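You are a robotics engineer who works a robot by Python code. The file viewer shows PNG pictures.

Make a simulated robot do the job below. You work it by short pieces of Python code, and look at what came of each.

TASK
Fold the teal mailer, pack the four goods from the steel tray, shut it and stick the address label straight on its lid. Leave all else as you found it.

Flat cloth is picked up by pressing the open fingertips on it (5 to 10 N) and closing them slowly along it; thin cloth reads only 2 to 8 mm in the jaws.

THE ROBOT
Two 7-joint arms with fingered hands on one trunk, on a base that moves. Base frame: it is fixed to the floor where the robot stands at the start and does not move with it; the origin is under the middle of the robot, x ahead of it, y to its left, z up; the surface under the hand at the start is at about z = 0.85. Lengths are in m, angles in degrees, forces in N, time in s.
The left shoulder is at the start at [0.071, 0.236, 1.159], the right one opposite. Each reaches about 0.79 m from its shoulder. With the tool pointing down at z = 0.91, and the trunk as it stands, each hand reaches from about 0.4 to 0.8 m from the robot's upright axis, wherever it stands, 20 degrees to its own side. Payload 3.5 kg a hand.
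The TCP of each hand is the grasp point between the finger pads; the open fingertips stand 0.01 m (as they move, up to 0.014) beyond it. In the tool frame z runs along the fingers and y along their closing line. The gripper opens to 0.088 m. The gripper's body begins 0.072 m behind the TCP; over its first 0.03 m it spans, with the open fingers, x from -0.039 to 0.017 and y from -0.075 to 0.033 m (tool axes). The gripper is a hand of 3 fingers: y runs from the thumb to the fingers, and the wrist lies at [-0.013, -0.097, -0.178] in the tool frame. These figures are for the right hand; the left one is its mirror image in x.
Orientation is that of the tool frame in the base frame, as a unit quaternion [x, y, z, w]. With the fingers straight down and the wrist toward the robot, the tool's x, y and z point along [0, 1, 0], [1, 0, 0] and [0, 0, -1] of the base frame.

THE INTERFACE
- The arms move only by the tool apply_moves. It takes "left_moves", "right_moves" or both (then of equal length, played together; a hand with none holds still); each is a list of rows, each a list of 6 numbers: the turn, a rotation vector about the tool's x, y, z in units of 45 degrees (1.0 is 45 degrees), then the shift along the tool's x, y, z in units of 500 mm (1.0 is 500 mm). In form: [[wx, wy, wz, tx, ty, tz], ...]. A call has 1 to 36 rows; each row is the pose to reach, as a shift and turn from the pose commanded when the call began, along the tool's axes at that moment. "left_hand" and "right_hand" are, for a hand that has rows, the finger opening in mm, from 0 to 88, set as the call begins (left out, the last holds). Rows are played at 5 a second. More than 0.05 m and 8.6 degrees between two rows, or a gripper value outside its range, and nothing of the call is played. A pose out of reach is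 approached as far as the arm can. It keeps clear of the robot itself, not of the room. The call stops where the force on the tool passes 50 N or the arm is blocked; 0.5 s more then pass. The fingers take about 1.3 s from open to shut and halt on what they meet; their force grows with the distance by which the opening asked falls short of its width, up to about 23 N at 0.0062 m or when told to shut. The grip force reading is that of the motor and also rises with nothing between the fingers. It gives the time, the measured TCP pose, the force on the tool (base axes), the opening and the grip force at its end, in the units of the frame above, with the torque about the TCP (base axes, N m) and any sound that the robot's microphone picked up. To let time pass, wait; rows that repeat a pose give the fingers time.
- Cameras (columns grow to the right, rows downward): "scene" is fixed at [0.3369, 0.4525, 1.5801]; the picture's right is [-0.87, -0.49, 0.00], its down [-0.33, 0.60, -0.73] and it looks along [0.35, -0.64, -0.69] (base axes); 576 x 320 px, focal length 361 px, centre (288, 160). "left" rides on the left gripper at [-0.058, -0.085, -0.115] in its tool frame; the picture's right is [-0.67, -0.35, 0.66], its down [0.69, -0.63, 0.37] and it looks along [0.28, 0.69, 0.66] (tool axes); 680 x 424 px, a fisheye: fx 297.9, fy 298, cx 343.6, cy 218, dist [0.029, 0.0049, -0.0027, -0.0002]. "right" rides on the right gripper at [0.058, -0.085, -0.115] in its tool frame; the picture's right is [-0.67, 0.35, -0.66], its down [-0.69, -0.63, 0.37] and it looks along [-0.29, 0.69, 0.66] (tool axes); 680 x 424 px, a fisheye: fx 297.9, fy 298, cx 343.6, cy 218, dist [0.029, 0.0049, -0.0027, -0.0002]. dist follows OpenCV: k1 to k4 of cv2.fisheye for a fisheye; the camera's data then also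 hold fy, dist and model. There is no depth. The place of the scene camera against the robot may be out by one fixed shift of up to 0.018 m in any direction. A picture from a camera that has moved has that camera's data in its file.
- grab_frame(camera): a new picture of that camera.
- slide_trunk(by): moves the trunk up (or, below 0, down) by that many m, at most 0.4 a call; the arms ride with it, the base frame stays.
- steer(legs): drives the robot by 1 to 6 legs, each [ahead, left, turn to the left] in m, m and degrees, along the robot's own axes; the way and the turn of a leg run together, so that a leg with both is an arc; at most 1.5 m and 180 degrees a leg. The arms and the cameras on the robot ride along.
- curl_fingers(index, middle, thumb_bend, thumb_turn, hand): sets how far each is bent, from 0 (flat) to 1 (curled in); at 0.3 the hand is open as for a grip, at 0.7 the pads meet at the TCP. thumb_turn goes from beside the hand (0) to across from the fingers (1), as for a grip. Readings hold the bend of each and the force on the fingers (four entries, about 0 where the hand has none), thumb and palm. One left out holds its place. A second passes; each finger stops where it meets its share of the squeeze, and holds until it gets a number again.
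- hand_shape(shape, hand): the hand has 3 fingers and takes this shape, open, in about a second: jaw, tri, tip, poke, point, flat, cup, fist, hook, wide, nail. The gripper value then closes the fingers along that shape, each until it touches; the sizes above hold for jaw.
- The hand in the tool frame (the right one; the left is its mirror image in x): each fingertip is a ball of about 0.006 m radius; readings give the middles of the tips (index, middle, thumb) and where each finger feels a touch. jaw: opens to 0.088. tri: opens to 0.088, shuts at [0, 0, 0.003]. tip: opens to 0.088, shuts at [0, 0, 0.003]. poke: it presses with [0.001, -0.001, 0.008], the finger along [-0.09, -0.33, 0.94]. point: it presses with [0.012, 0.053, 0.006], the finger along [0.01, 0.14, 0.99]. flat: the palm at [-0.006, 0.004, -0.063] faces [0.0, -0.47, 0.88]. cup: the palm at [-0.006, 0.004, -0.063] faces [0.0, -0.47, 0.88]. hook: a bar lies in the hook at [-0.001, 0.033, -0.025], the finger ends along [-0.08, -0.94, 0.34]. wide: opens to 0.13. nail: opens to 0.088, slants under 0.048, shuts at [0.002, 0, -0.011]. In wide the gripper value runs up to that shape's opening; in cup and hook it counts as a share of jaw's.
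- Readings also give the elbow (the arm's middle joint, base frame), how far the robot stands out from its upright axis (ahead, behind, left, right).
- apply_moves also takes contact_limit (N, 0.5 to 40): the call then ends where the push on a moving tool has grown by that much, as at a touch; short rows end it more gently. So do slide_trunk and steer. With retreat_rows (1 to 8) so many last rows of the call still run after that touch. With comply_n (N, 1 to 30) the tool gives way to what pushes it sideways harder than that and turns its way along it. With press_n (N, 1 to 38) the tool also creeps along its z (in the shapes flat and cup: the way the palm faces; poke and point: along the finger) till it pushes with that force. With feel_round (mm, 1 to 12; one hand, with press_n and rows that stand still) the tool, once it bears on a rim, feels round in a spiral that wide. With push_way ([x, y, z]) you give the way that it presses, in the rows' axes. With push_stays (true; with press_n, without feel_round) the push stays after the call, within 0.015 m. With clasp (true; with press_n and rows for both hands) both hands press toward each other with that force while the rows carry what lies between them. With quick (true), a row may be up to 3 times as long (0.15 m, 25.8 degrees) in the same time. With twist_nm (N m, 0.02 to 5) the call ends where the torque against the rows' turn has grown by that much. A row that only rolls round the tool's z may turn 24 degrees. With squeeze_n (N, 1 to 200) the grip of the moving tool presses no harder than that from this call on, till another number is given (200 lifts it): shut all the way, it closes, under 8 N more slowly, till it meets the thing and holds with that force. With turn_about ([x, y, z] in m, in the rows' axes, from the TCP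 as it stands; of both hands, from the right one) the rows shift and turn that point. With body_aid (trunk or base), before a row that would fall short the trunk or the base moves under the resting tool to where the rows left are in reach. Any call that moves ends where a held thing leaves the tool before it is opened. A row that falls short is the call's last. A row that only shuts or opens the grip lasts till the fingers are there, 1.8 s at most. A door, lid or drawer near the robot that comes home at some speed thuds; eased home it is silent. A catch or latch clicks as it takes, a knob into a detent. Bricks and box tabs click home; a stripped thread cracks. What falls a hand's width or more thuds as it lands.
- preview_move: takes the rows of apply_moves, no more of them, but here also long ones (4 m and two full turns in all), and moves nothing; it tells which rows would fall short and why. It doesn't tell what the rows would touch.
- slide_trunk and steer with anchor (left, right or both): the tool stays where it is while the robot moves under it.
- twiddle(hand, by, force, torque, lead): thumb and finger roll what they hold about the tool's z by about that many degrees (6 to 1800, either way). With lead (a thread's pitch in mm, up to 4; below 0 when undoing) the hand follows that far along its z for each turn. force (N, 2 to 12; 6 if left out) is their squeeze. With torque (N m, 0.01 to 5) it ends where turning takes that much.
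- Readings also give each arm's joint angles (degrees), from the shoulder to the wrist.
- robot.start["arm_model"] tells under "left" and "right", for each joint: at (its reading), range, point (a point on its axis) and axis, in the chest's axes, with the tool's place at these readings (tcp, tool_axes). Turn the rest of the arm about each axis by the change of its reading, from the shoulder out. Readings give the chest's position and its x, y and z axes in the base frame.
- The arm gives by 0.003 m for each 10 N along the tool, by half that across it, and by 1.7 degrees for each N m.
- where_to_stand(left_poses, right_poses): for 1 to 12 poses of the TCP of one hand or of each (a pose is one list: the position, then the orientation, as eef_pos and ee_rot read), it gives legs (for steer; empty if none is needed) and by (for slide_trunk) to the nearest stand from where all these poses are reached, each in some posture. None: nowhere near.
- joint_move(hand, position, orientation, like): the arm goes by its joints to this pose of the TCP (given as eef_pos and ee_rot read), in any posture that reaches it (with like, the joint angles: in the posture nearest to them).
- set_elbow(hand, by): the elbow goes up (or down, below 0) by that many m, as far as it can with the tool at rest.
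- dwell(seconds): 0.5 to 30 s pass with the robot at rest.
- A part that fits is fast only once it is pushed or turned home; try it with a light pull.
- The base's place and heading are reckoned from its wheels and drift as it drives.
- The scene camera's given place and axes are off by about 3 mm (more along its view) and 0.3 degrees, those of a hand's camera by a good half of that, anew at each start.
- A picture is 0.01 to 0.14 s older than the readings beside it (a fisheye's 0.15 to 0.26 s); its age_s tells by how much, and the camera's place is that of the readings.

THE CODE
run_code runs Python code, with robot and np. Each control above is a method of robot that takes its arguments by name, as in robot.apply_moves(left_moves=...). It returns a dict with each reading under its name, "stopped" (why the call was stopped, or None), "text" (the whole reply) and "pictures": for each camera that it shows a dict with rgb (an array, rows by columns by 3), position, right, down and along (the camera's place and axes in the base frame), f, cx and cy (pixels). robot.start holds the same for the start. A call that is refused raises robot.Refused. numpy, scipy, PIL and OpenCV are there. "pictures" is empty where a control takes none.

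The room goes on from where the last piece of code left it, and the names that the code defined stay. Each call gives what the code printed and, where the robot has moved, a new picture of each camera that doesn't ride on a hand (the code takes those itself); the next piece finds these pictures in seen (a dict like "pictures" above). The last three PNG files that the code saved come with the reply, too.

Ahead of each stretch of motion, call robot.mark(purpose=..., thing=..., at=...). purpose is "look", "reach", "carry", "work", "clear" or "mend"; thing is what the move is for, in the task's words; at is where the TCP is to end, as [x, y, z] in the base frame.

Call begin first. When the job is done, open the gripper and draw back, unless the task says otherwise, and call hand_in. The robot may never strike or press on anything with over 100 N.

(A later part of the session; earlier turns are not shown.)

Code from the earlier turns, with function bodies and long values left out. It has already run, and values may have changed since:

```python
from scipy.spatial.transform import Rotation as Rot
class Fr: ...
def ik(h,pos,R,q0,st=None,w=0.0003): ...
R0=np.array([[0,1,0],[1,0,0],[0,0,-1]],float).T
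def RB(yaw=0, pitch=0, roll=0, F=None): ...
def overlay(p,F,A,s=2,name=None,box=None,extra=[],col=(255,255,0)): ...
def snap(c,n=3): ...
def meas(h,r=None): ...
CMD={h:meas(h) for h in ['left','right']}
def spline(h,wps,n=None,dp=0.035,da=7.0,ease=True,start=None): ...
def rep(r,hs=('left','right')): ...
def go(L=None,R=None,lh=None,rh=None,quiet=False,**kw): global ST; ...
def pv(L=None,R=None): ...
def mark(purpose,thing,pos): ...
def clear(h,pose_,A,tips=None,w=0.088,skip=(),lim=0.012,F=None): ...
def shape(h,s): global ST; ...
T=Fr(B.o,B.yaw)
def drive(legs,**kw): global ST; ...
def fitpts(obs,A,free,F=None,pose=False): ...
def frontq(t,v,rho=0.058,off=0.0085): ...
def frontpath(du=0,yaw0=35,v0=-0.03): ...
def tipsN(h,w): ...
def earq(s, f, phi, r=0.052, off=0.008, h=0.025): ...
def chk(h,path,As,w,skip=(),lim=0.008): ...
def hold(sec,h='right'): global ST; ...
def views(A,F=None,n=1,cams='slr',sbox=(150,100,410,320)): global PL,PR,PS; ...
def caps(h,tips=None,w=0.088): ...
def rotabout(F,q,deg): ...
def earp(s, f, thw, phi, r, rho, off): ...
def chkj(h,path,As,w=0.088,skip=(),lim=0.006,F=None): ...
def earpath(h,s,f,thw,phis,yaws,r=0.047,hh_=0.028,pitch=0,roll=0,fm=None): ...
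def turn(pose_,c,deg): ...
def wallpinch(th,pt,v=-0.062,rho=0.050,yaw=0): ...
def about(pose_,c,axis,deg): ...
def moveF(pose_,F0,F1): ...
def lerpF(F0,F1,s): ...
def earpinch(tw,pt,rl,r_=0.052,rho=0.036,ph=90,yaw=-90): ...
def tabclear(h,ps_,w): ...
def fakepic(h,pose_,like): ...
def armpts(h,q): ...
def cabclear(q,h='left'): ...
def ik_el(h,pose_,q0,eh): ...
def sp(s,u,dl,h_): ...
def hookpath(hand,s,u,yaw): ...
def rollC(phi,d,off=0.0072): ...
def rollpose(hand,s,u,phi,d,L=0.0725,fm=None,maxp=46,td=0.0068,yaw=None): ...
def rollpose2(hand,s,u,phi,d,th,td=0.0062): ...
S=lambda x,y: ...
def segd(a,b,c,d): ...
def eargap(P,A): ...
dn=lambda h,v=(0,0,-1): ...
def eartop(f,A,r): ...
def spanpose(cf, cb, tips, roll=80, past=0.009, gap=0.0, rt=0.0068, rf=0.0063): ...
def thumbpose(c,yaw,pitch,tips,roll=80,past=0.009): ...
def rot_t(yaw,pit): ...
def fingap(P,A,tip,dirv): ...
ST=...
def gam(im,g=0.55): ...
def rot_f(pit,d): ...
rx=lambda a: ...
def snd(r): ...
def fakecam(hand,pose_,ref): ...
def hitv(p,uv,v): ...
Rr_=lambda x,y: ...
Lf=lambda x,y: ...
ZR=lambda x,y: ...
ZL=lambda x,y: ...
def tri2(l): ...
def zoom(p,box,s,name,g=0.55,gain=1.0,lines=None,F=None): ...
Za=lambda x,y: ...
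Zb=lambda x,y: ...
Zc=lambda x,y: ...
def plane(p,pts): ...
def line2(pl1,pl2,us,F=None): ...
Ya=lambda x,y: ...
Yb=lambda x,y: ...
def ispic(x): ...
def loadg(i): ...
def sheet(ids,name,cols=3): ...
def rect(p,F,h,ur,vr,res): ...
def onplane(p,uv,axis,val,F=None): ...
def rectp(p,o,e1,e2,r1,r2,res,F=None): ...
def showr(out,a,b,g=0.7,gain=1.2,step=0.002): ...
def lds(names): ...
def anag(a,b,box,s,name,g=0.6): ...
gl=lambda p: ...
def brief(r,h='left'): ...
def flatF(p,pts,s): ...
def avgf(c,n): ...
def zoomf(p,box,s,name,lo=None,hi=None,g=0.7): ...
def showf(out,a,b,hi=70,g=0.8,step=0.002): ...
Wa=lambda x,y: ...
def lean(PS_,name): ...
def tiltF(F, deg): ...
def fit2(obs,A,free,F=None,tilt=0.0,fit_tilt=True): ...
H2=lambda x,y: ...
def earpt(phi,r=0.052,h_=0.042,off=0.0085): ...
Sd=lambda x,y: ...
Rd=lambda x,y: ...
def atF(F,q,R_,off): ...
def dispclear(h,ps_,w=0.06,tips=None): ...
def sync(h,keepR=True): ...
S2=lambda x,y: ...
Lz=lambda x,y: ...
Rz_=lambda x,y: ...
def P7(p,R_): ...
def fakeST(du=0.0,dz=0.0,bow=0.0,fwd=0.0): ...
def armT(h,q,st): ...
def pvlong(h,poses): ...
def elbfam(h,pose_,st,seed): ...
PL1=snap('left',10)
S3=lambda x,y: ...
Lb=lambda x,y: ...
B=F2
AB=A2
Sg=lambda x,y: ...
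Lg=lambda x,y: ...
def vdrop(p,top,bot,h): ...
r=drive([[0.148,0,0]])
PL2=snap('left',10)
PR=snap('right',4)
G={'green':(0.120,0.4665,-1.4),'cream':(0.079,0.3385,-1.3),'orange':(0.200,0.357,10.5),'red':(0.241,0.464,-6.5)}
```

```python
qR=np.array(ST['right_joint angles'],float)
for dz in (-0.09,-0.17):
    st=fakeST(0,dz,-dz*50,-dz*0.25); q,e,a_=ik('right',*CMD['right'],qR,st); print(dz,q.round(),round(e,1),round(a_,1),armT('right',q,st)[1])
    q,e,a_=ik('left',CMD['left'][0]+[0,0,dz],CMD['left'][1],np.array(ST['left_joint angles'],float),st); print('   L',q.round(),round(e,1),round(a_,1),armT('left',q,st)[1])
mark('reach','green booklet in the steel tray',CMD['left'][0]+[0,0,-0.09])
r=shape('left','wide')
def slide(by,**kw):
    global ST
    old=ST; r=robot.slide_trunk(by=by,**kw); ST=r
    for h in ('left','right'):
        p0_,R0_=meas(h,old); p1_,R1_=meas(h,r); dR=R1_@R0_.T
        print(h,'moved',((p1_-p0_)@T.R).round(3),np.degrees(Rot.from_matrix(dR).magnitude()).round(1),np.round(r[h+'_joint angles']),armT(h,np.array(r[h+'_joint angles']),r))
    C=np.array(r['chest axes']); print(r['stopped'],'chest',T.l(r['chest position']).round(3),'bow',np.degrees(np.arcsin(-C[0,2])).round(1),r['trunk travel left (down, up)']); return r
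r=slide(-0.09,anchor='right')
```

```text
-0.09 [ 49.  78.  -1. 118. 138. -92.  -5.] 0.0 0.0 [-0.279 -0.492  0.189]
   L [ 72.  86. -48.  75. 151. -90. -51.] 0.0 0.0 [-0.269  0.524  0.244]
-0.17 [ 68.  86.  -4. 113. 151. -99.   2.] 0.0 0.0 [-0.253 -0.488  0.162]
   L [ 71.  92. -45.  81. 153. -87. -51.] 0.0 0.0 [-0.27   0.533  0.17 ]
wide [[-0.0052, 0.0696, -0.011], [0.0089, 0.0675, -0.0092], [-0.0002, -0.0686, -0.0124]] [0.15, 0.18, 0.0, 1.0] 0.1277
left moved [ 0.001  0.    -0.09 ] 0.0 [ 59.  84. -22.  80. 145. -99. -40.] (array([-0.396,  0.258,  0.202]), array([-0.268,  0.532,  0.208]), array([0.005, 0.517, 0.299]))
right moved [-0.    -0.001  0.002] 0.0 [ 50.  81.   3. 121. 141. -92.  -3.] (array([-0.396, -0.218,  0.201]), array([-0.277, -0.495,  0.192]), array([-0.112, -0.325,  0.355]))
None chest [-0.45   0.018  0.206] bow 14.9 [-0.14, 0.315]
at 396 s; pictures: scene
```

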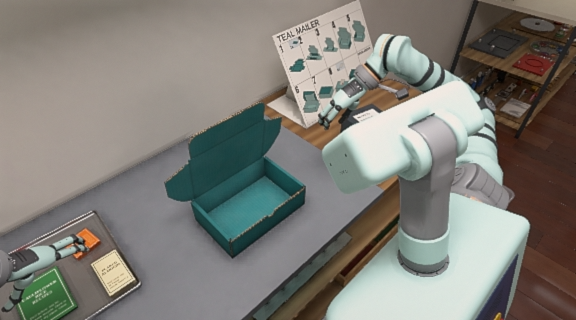

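```python
CMD['left']=(CMD['left'][0]+np.array([0,0,-0.09]),CMD['left'][1]); sync('left'); sync('right')
for rl in (0,5,10,15):
    print('green',rl,pvlong('left',[(T.w([0.118,0.4665,-0.005]),RB(-91.4,0,rl,F=T))])[:300])
for nm in ('red',):
    u_,v_,y_=G[nm]
    for pt in (0,4,8): print(nm,pt,pvlong('left',[(T.w([0.06,0.40,0.12]),RB(-30,0,5,F=T)),(T.w([u_,v_,0.008]),RB(y_,pt,0,F=T))])[:300])
PL3=snap('left',10)
showf(*rectp(PL3,(0,0,0.006),(0,-1,0),(1,0,0),(-0.60,-0.27),(-0.03,0.31),0.0003,F=T),hi=230,g=0.9,step=0.02).save('a.png')
zoom(PL3,(0,0,680,424),2,'c.png',g=0.8)
seed=np.array(ST['left_joint angles'],float)
for lab,pose_ in [('green',(T.w([0.118,0.4665,-0.005]),RB(-91.4,0,10,F=T))),('place-90',(B.w([0.003,0.035,-0.003]),RB(-90,0,10))),('place-90hi',(B.w([0.0,0.035,0.08]),RB(-90,0,10))),('place0',(B.w([0.0,-0.058,0.012]),RB(0,0,0))),('place0hi',(B.w([-0.01,-0.04,0.09]),RB(0,0,0)))]:
    print(lab)
    for x in elbfam('left',pose_,ST,seed): print('   ',x)
```

```text
left true cmd - my cmd [-5.3 -0.8  3. ] meas rot err [ 0.7  0.2 -0.2]
right true cmd - my cmd [-2.8  1.2  0.7] meas rot err [-0.1 -0.4 -0.3]
green 0 left hand would fall short: row 1 (row 1: the arm is stretched; short by 0.018 m and 2.0 degrees; the last pose is in reach with the trunk moved by -0.05 m; with body_aid the robot looks for a place from which the rows are in reach)
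green 5 left hand would fall short: row 1 (row 1: the arm is stretched; short by 0.003 m and 0.0 degrees; the last pose is in reach with the trunk moved by -0.05 m; with body_aid the robot looks for a place from which the rows are in reach)
green 10 every row is in reach
green 15 every row is in reach
red 0 every row is in reach
red 4 every row is in reach
red 8 every row is in reach
green
    (np.float64(0.16), [74, 56, -18, 29, 132, -125, -66], [-0.158, 0.442, 0.16])
place-90
    (np.float64(0.0), [56, 20, -18, 105, 100, -120, 3], [-0.176, 0.305, 0.0])
    (np.float64(0.04), [61, 32, -30, 106, 100, -102, 0], [-0.159, 0.353, 0.04])
    (np.float64(0.08), [67, 40, -40, 106, 102, -88, -2], [-0.147, 0.381, 0.08])
    (np.float64(0.12), [74, 47, -51, 106, 103, -76, -4], [-0.139, 0.398, 0.12])
    (np.float64(0.16), [82, 51, -62, 107, 104, -66, -7], [-0.133, 0.406, 0.16])
    (np.float64(0.2), [90, 55, -73, 107, 107, -55, -10], [-0.129, 0.407, 0.2])
    (np.float64(0.24), [100, 56, -86, 107, 110, -45, -14], [-0.127, 0.401, 0.24])
    (np.float64(0.28), [110, 56, -99, 107, 116, -35, -20], [-0.126, 0.387, 0.28])
    (np.float64(0.32), [121, 53, -113, 107, 128, -24, -33], [-0.128, 0.365, 0.32])
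place-90hi
    (np.float64(0.04), [66, 18, -13, 106, 114, -136, 20], [-0.141, 0.285, 0.04])
    (np.float64(0.08), [70, 32, -25, 106, 112, -114, 12], [-0.131, 0.34, 0.08])
    (np.float64(0.12), [75, 41, -35, 107, 112, -99, 7], [-0.126, 0.372, 0.12])
    (np.float64(0.16), [82, 48, -45, 107, 113, -86, 3], [-0.126, 0.392, 0.16])
    (np.float64(0.2), [89, 53, -56, 107, 115, -75, -1], [-0.127, 0.404, 0.2])
    (np.float64(0.24), [98, 57, -68, 108, 118, -64, -6], [-0.131, 0.408, 0.24])
    (np.float64(0.28), [107, 59, -81, 108, 122, -54, -12], [-0.136, 0.405, 0.28])
    (np.float64(0.32), [118, 60, -95, 108, 128, -44, -19], [-0.143, 0.395, 0.32])
place0
    (np.float64(0.0), [61, -6, -31, 102, 57, -152, 108], [-0.192, 0.163, -0.0])
    (np.float64(0.04), [71, 7, -42, 102, 75, -150, 125], [-0.144, 0.21, 0.04])
    (np.float64(0.08), [78, 14, -51, 102, 81, -142, 130], [-0.118, 0.234, 0.08])
    (np.float64(0.12), [85, 20, -59, 103, 84, -132, 132], [-0.102, 0.248, 0.12])
    (np.float64(0.16), [93, 24, -67, 103, 86, -123, 133], [-0.092, 0.255, 0.16])
    (np.float64(0.2), [100, 26, -75, 103, 88, -113, 134], [-0.088, 0.256, 0.2])
    (np.float64(0.24), [108, 28, -84, 103, 89, -103, 134], [-0.088, 0.252, 0.24])
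    (np.float64(0.28), [116, 28, -93, 103, 90, -93, 134], [-0.094, 0.242, 0.28])
    (np.float64(0.32), [125, 27, -102, 103, 91, -82, 134], [-0.106, 0.225, 0.32])
place0hi
    (np.float64(0.16), [92, 23, -51, 107, 105, -148, 143], [-0.092, 0.254, 0.16])
    (np.float64(0.2), [98, 27, -59, 107, 102, -135, 139], [-0.088, 0.266, 0.2])
    (np.float64(0.24), [106, 31, -67, 108, 101, -123, 136], [-0.089, 0.273, 0.24])
    (np.float64(0.28), [113, 34, -76, 108, 101, -111, 134], [-0.095, 0.274, 0.28])
    (np.float64(0.32), [121, 35, -85, 108, 101, -100, 132], [-0.106, 0.27, 0.32])
at 396 s; pictures: scene, a.png, c.png
```

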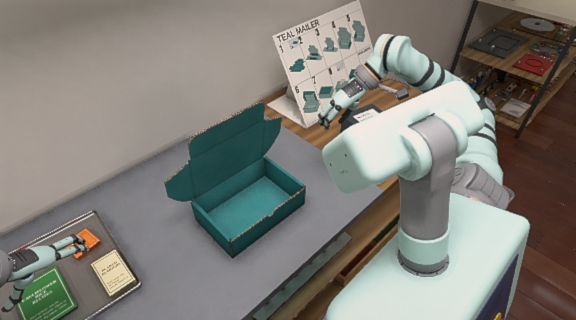

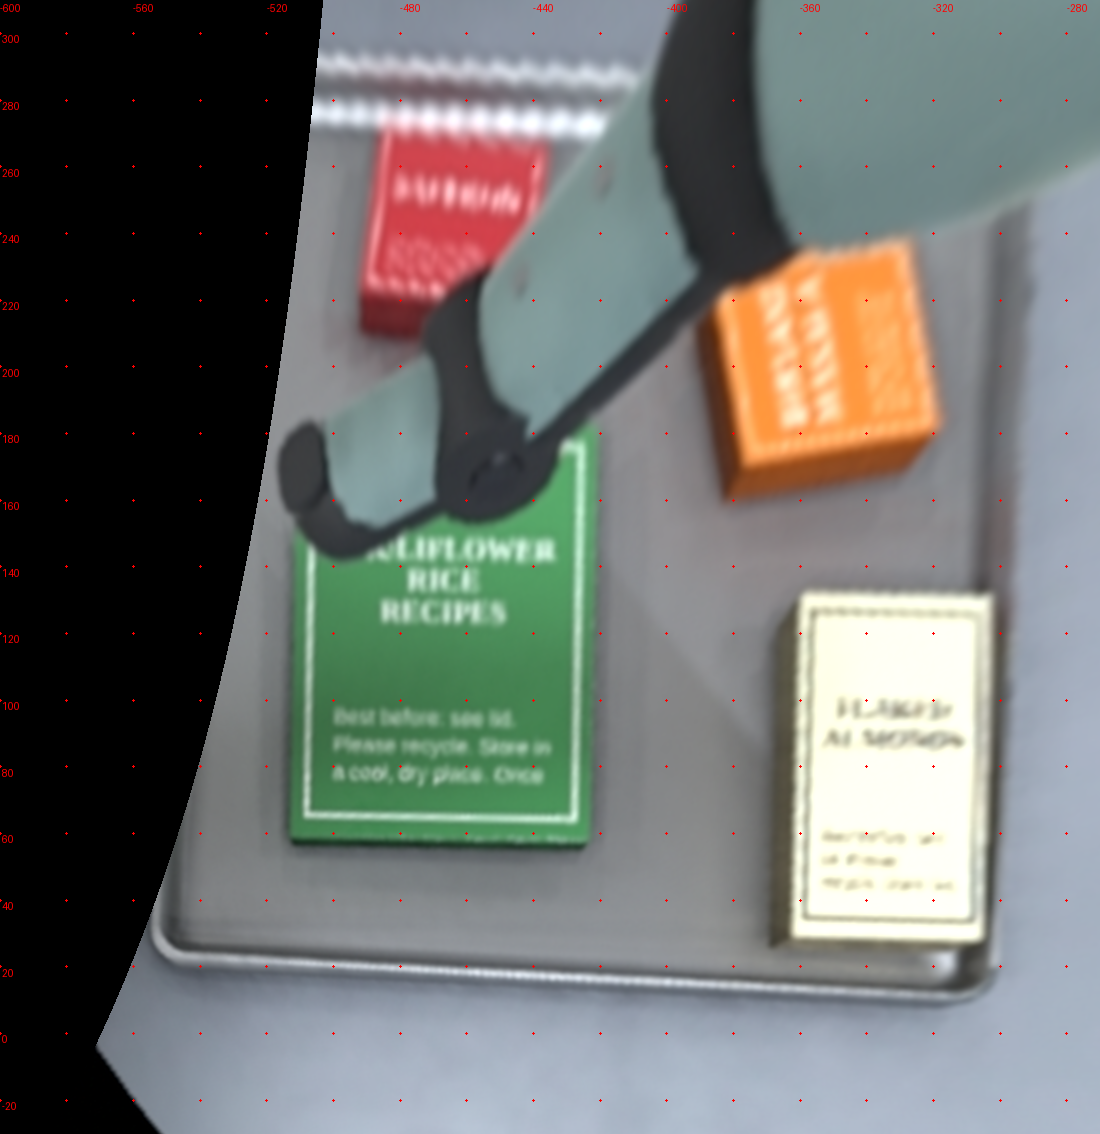

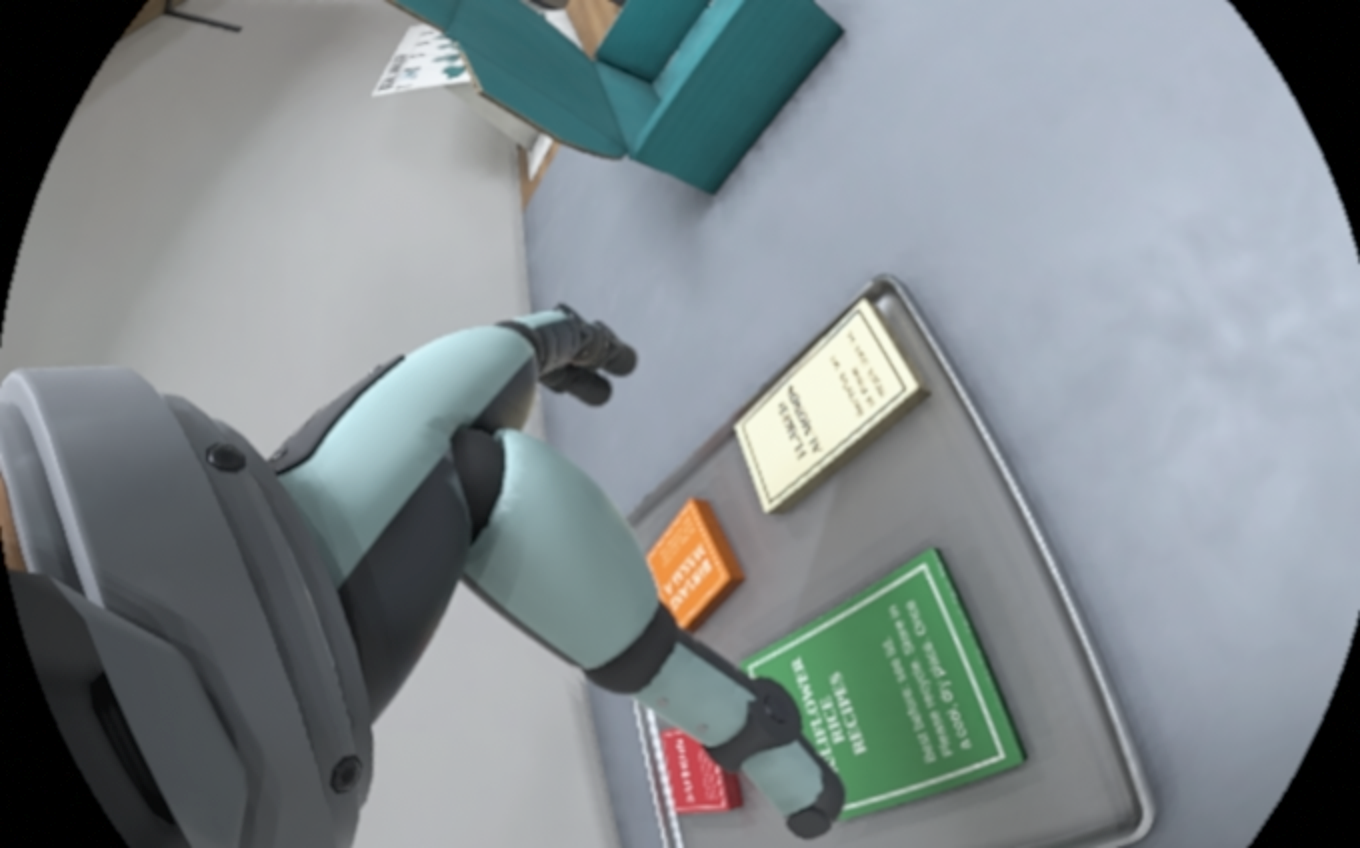

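```python
Rg=RB(-91.4,1.2,9,F=T)
Hg=(T.w([0.120,0.4665,0.022]),Rg)
pL=spline('left',[(T.w([0.108,0.460,0.06]),RB(-88,1,10,F=T)),Hg])
r=pv(L=pL)
if 'every row' in r['text']:
    mark('reach','green booklet in the steel tray',T.w([0.120,0.4665,0.005]))
    r=go(L=pL,lh=104,squeeze_n=12,quiet=True)
    def tipsT(h='left',F=None):
        p,R_=meas(h); return (F or T).l(p+np.array(ST[h+'_fingertips'])@R_.T).round(4)
    print(ST['left_gripper_width'],ST['left_fingertips'],ST['left_bend'],T.l(meas('left')[0]).round(4)); print(tipsT()); print(ST['left_joint angles'],T.l(ST['left_elbow']))
    PL=snap('left',8); zoom(PL,(0,0,680,424),2,'c.png',g=0.8)
    showf(*rectp(PL,(0,0,0.005),(0,-1,0),(1,0,0),(-0.55,-0.29),(0.0,0.26),0.00025,F=T),hi=230,g=0.9,step=0.01).save('a.png')
```

```text
preview: every row is in reach
left fingertips at the last pose, as now bent (base frame): [[0.912, 0.343, 0.887], [0.925, 0.338, 0.888], [0.959, 0.476, 0.887]]
0.1033 [[-0.0055, 0.0579, -0.0024], [0.0093, 0.0583, -0.0011], [-0.0004, -0.0578, -0.003]] [0.25, 0.24, 0.03, 0.99] [0.1188 0.4675 0.0237]
[[0.1121 0.4097 0.0258]
 [0.1269 0.4091 0.0269]
 [0.1189 0.5253 0.026 ]]
[79.7, 59.4, -31.1, 26.2, 144.0, -126.2, -64.2] [-0.15467533  0.44585568  0.1856    ]
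at 398 s; pictures: scene, c.png, a.png
```

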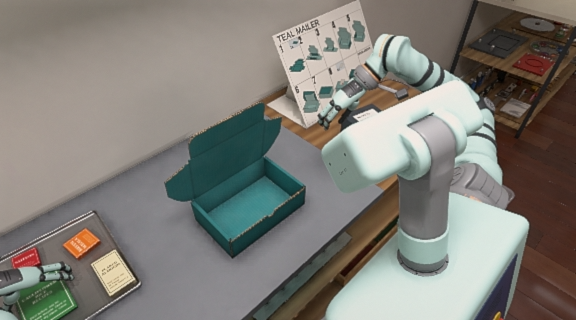

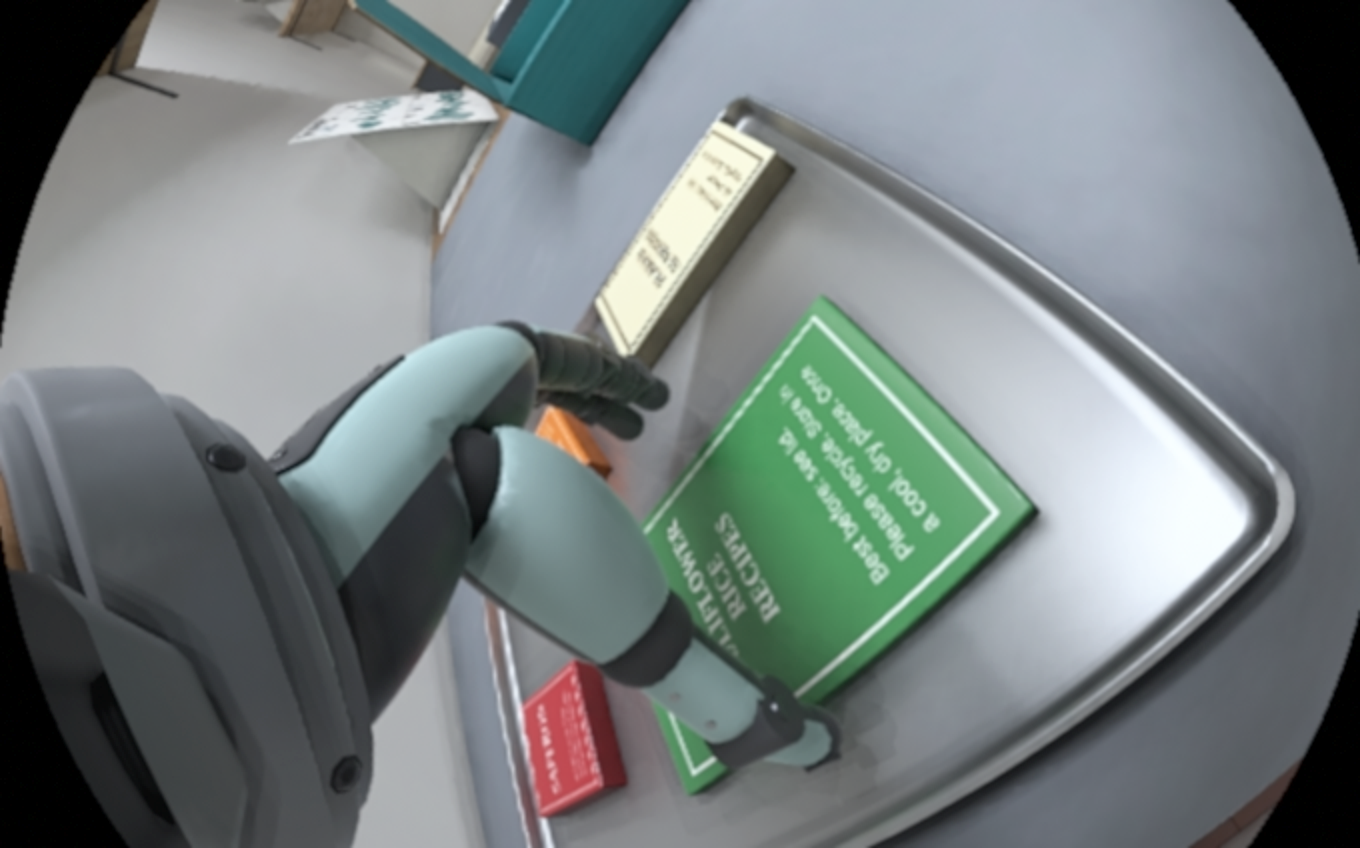

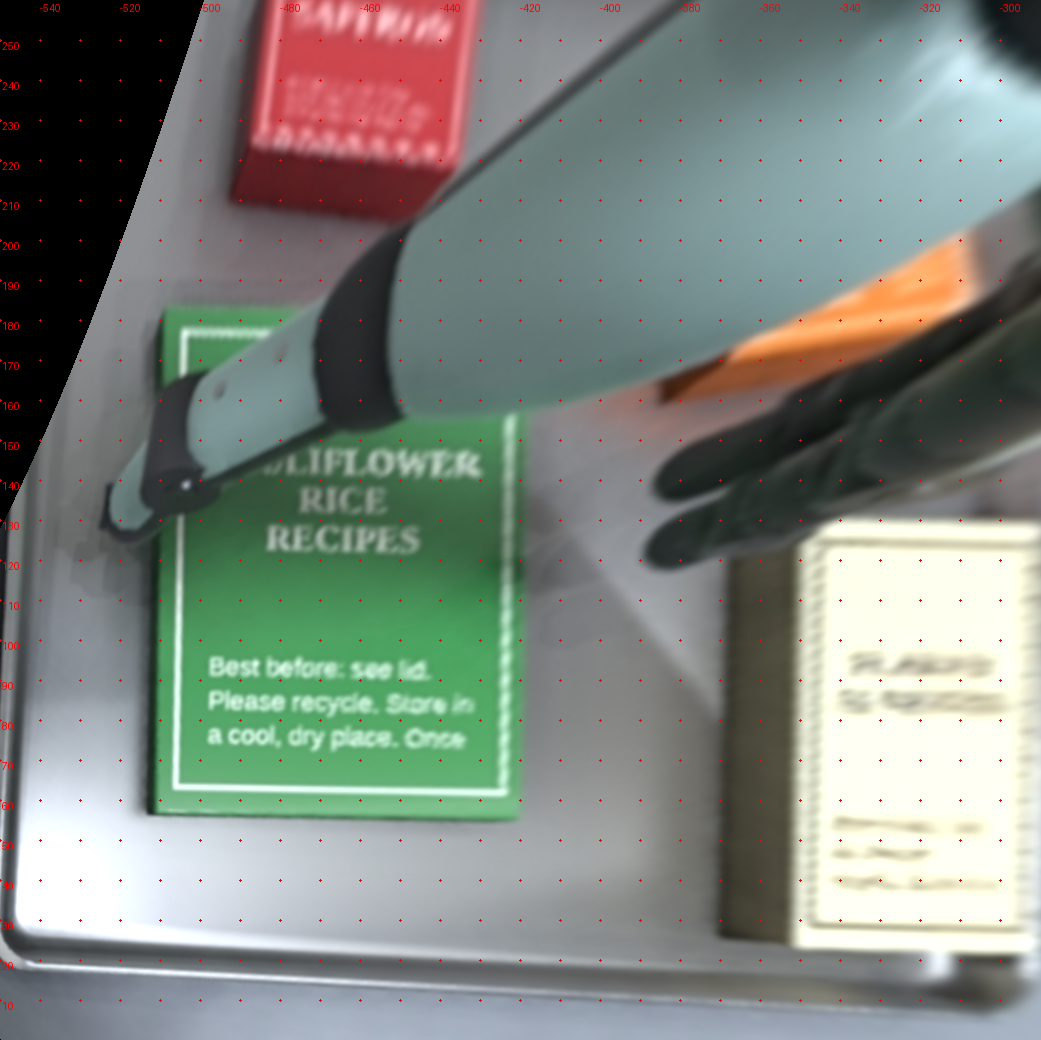

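```python
Pg=(T.w([0.1205,0.4648,-0.0005]),Rg)
mark('reach','green booklet in the steel tray',Pg[0])
r=go(L=spline('left',[Pg],n=5,ease=False),contact_limit=3,quiet=True)
print(r['stopped'],T.l(meas('left')[0]).round(4),r['left_finger forces'],r['left_force']); print(tipsT())
```

```text
stopped in row 5 (left hand): the force on the tool changed by as much as was asked; the commanded pose now lies on the row's line, as far along as the tool got [0.1208 0.4681 0.0046] [0.2, 0.0, 0.0, 0.0, 1.0, 0.0] [-0.6, -0.2, 1.9]
[[0.1143 0.4099 0.0075]
 [0.1294 0.4096 0.0089]
 [0.1218 0.5262 0.0069]]
at 399 s; pictures: scene
```

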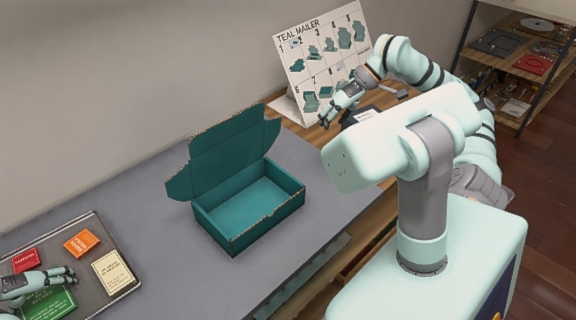

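```python
CMD['left']=(CMD['left'][0],Rg); sync('left'); c=T.l(CMD['left'][0]); print(c)
P1=(T.w([0.1208,0.4655,c[2]+0.001]),Rg); P2=(T.w([0.1208,0.4650,c[2]+0.0022]),Rg)
r=go(L=[P1,P2,P2,P2,P2],lh=76,squeeze_n=12,quiet=True)
print(r['stopped'],r['left_gripper_width'],r['left_grip_force'],r['left_finger forces'],r['left_force'],r['left_touch']); print(tipsT(),T.l(meas('left')[0]))
PL=snap('left',4); zoom(PL,(200,100,600,424),3.3,'c.png',g=0.8)
```

```text
left true cmd - my cmd [-0.3 -0.5  0.7] meas rot err [ 0.7  0.  -0.3]
[0.12050848 0.46762931 0.0053099 ]
None 0.086 11.8 [8.4, 5.8, 0.1, 0.1, 12.6, 0.1] [-1.3, -0.5, 3.4] [[-0.0055, 0.0443, 0.001], [0.0096, 0.0434, 0.0025], [0.0002, -0.0462, 0.0]]
[[0.1151 0.4143 0.0072]
 [0.1288 0.4149 0.0094]
 [0.1229 0.5131 0.0083]] [0.12037478 0.46325703 0.0103    ]
at 401 s; pictures: scene, c.png
```

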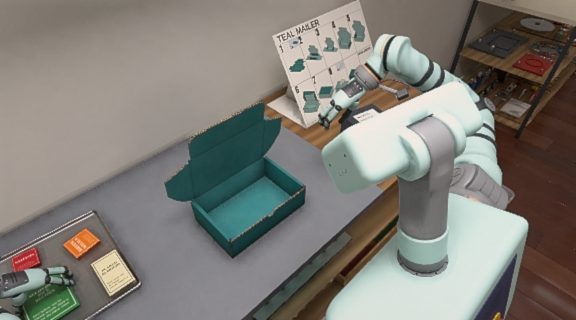

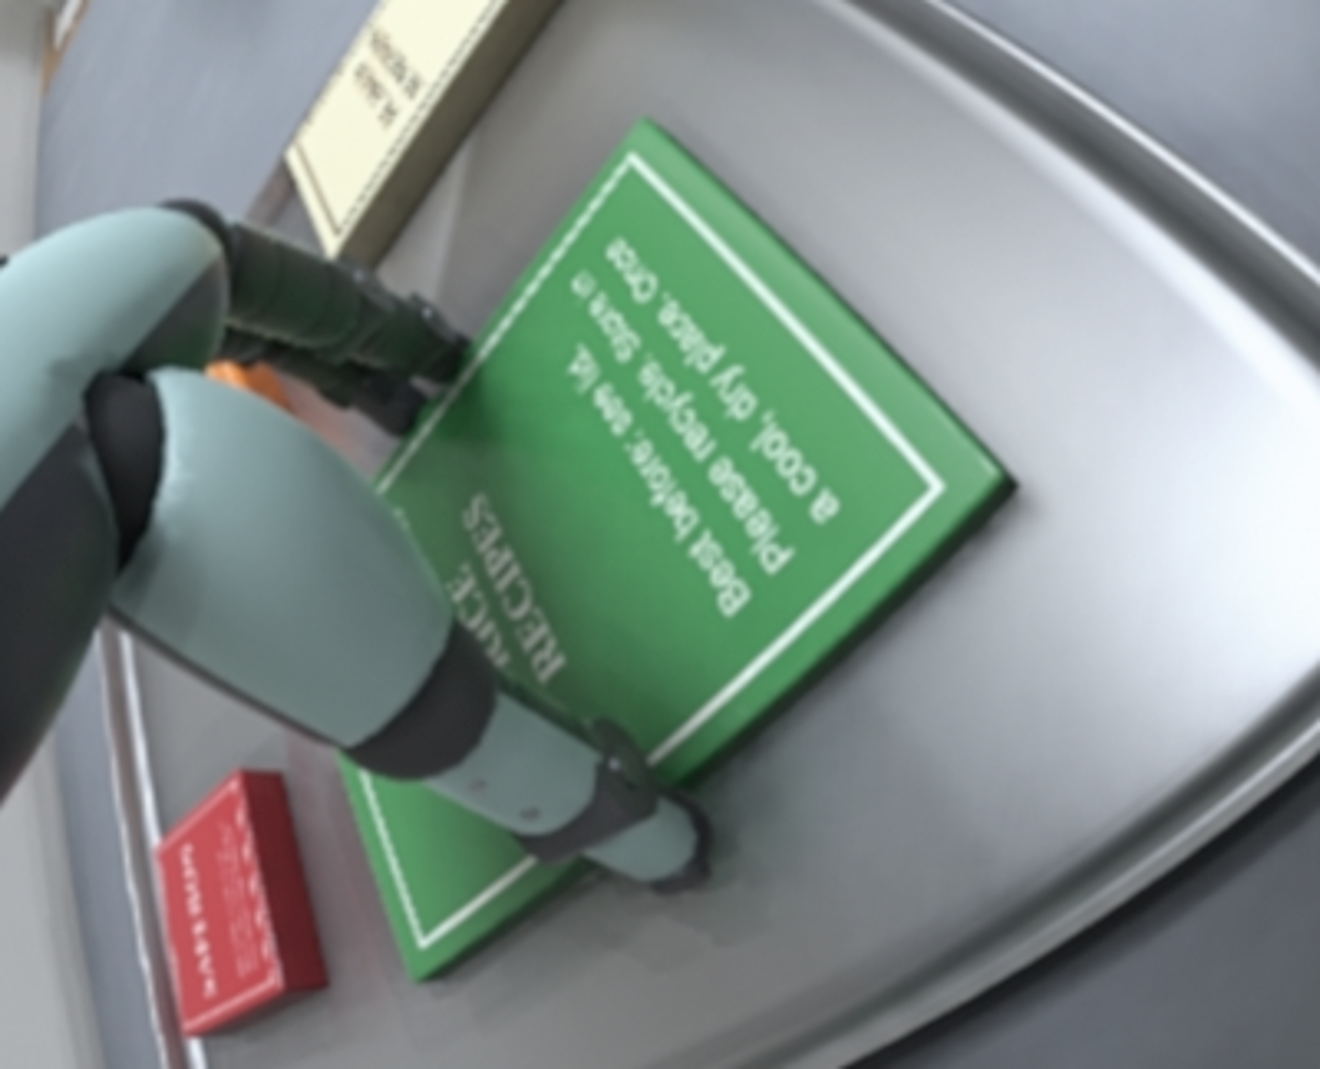

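```python
c=T.l(CMD['left'][0]); Rp=RB(-90,1.2,9)
wps=[(T.w([c[0]-0.004,c[1]-0.001,0.035]),Rg),(T.w([0.06,0.41,0.085]),RB(-91,1.2,9,F=T)),(B.w([-0.022,0.25,0.105]),Rp),(B.w([-0.018,0.10,0.102]),Rp),(B.w([-0.002,0.036,0.088]),Rp)]
pL=[(T.w([c[0],c[1],0.014]),Rg)]; pL+=spline('left',wps,start=pL[0],dp=0.032)
def boxpts(pose_,half,zc=0.0,Rrel=None):
    p,R_=pose_; Ro=R_@Rrel
    g=[np.array([a,b,z])*half for a in np.linspace(-1,1,7) for b in np.linspace(-1,1,7) for z in (-1,1)]
    return B.l(p+np.array([0,0,zc])+np.array(g)@Ro.T)
def lidgap(P):   # distance of points in front of the lid plane / above the walls
    a=np.radians(AB['back']+AB['lid']-90); ul=0.0745+0.069*np.cos(np.radians(AB['back']))-(P[:,2]-0.069)*np.tan(a)
    m=(np.abs(P[:,1])<0.175)&(P[:,2]>0.06); g1=(ul-P[:,0])[m].min() if m.any() else 9
    m=(np.abs(P[:,1])<0.125)&(np.abs(P[:,0])<0.085)&((np.abs(P[:,1])>0.104)|(np.abs(P[:,0])>0.070)); g2=(P[m,2]-0.070).min() if m.any() else 9
    return round(float(g1),3),round(float(g2),3)
Rrel=Rg.T@RB(0,0,0,F=Fr(T.o,T.yaw-1.4))@R0.T
q=np.array(ST['left_joint angles'],float)
for x in pL:
    q,e,_=ik('left',*x,q,ST)
    print(B.l(x[0]).round(3),lidgap(boxpts(x,np.array([0.062,0.045,0.003]),-0.005,Rrel)),clear('left',x,AB,w=0.088,lim=0.012),round(e,1),armT('left',q,ST)[1])
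r=pv(L=pL)
```

```text
[0.113 0.453 0.014] (9.0, 9.0) {} 0.0 [-0.148  0.435  0.183]
[0.11  0.452 0.033] (9.0, 9.0) {} 0.0 [-0.155  0.445  0.185]
[0.102 0.447 0.048] (9.0, 9.0) {} 0.0 [-0.17   0.461  0.183]
[0.088 0.435 0.063] (9.0, 9.0) {} 0.0 [-0.192  0.482  0.181]
[0.07  0.417 0.076] (9.0, 9.0) {} 0.0 [-0.213  0.499  0.182]
[0.053 0.397 0.085] (9.0, 9.0) {} 0.0 [-0.231  0.511  0.184]
[0.037 0.375 0.091] (9.0, 9.0) {} 0.0 [-0.245  0.52   0.186]
[0.019 0.351 0.096] (9.0, 9.0) {} 0.0 [-0.257  0.526  0.189]
[0.002 0.324 0.1  ] (9.0, 9.0) {} 0.0 [-0.265  0.53   0.193]
[-0.012  0.295  0.103] (9.0, 9.0) {} 0.0 [-0.267  0.531  0.194]
[-0.021  0.265  0.105] (9.0, 9.0) {} 0.0 [-0.26   0.528  0.192]
[-0.022  0.236  0.105] (9.0, 9.0) {} 0.0 [-0.245  0.52   0.187]
[-0.022  0.206  0.105] (0.031, 9.0) {} 0.0 [-0.226  0.508  0.182]
[-0.021  0.177  0.104] (0.031, 9.0) {} 0.0 [-0.207  0.494  0.178]
[-0.02   0.148  0.104] (0.03, 0.026) {} 0.0 [-0.189  0.479  0.175]
[-0.019  0.12   0.103] (0.029, 0.025) {} 0.0 [-0.171  0.462  0.173]
[-0.018  0.096  0.102] (0.028, 0.024) {} 0.0 [-0.157  0.445  0.171]
[-0.014  0.073  0.098] (0.024, 0.02) {} 0.0 [-0.144  0.427  0.168]
[-0.008  0.053  0.093] (0.019, 9.0) {} 0.0 [-0.133  0.41   0.165]
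[-0.002  0.036  0.088] (0.014, 9.0) {} 0.0 [-0.125  0.395  0.162]
preview: every row is in reach
left fingertips at the last pose, as now bent (base frame): [[0.69, -0.008, 0.932], [0.703, -0.012, 0.934], [0.724, 0.085, 0.934]]
at 401 s; pictures: scene
```

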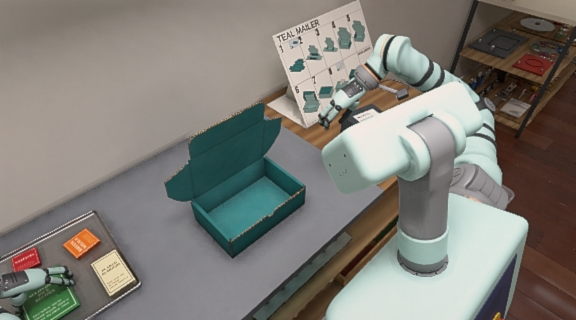

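```python
mark('carry','green booklet',B.w([0.003,0.031,0.01]))
r=go(L=pL,quiet=True)
print(r['stopped'],r['left_gripper_width'],r['left_grip_force'],r['left_finger forces'],r['left_force'],B.l(meas('left')[0]).round(4),T.l(r['left_elbow'])); snd(r)
views(AB,n=3)
```

```text
stopped in row 7 (left hand): the held thing left the tool; the commanded pose is now the measured one 0.0763 0.0 [0.0, 0.1, 0.0, 0.0, 0.1, 0.0] [-0.3, -0.4, 0.7] [0.0733 0.4191 0.0739] [-0.21600474  0.49711886  0.1826    ]
EXTRA ['stopped in row 7 (left hand): the held thing left the tool; the commanded pose is now the measured one']
at 403 s; pictures: scene, a.png, b.png, c.png
```

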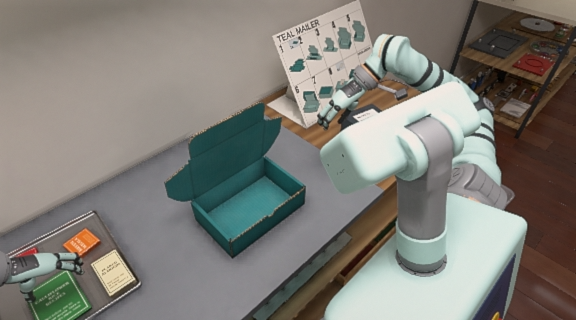

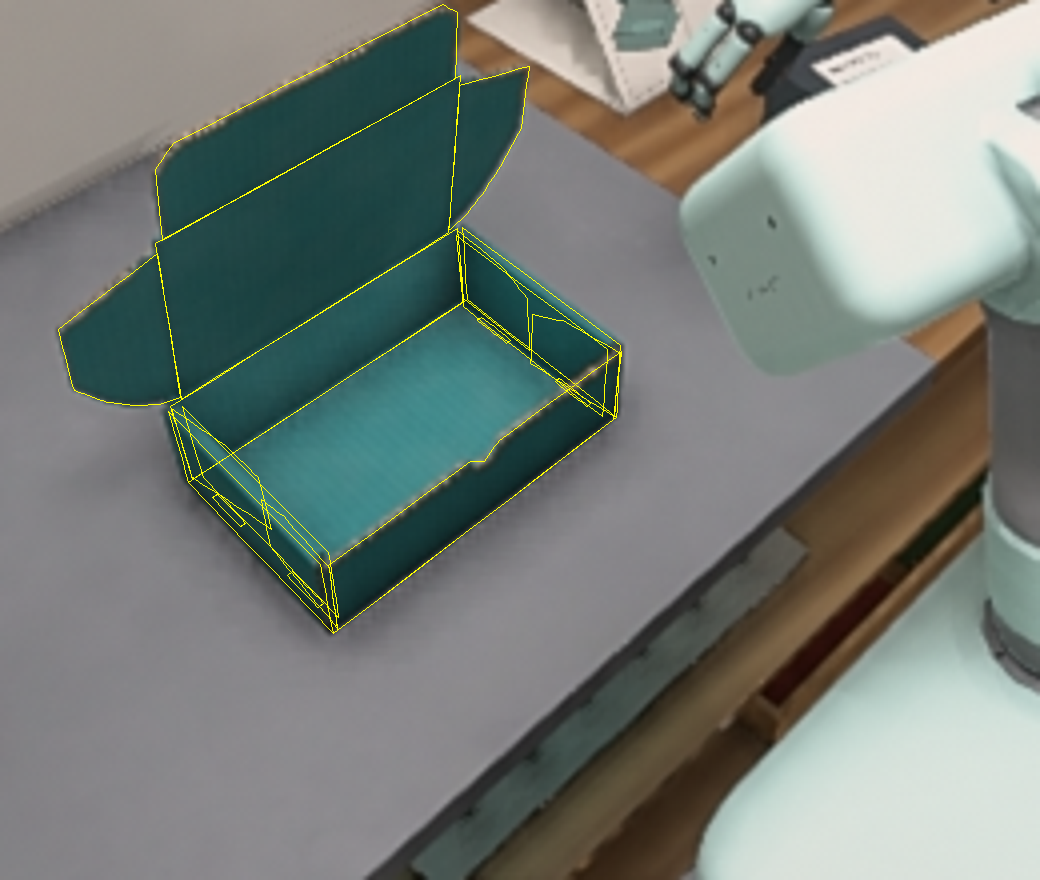

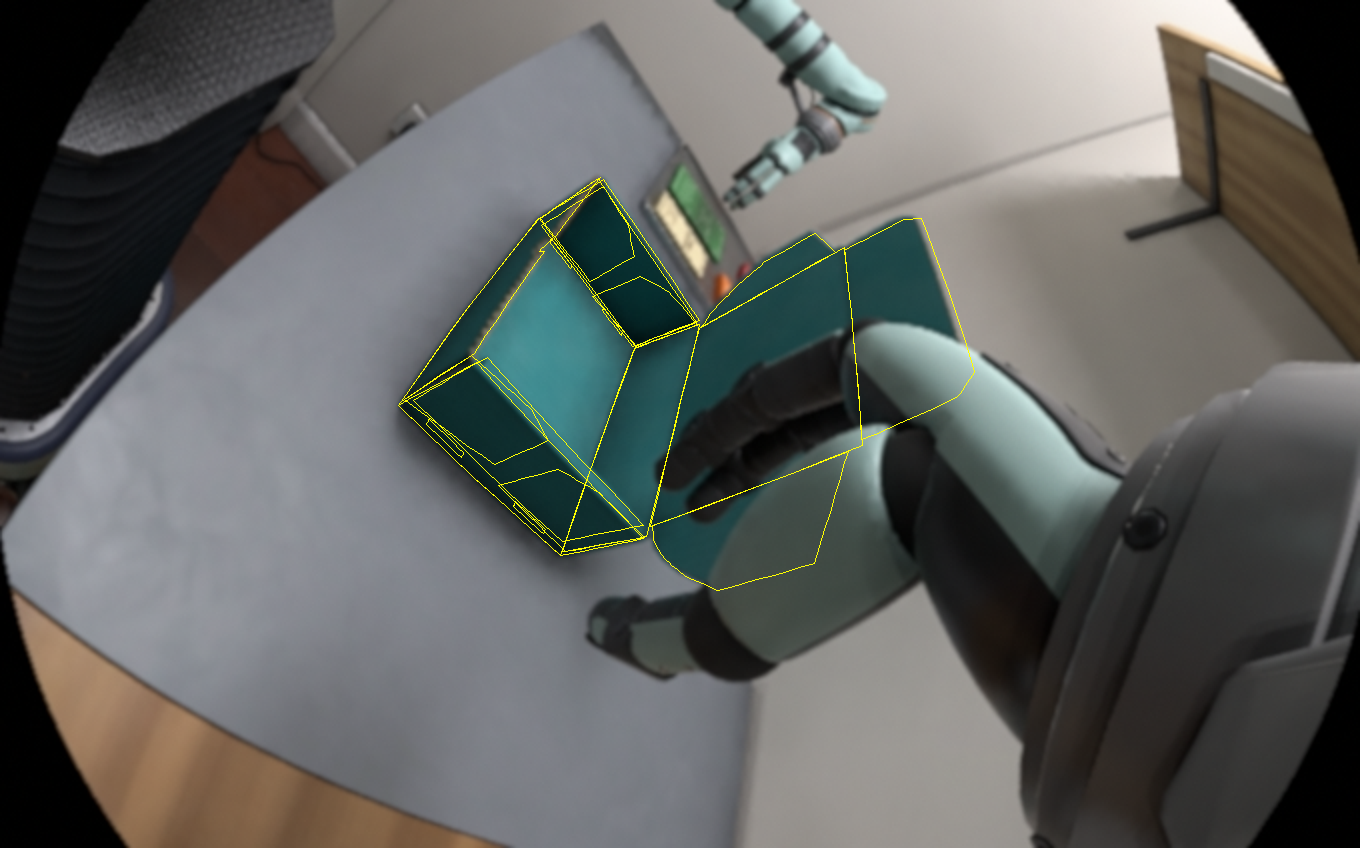

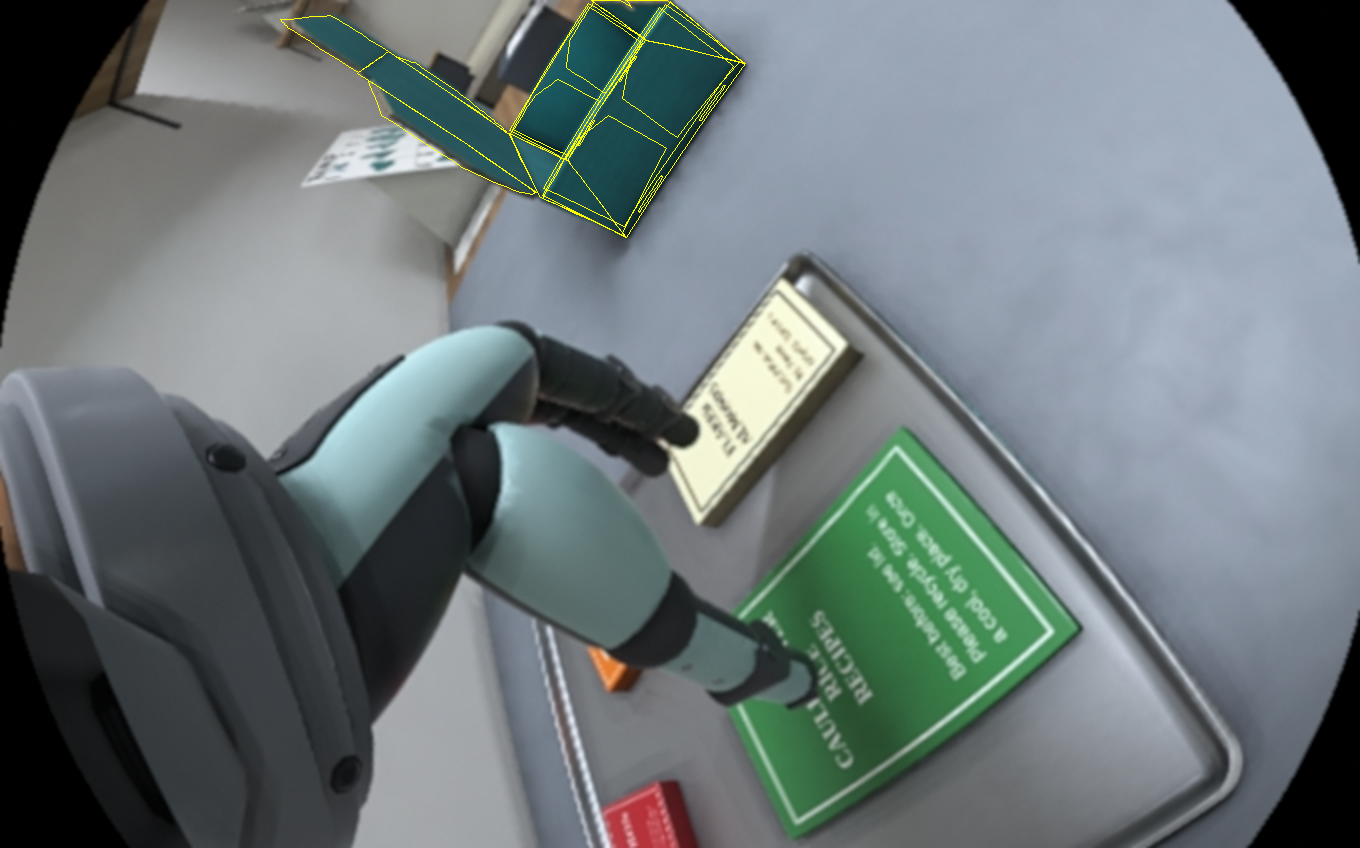

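```python
PL=snap('left',10)
showf(*rectp(PL,(0,0,0.006),(0,-1,0),(1,0,0),(-0.55,-0.29),(0.0,0.26),0.00025,F=T),hi=230,g=0.9,step=0.01).save('a.png')
zoom(PL,(440,200,560,340),9,'c.png',g=0.8)
print(T.l(PL['position']), ST['left_fingertips'], ST['left_bend'])
```

```text
[0.00560841 0.51735408 0.1783    ] [[-0.0037, 0.0443, 0.0034], [0.0092, 0.0428, 0.0037], [0.001, -0.0446, 0.0036]] [0.36, 0.36, 0.36, 0.99]
at 403 s; pictures: a.png, c.png
```

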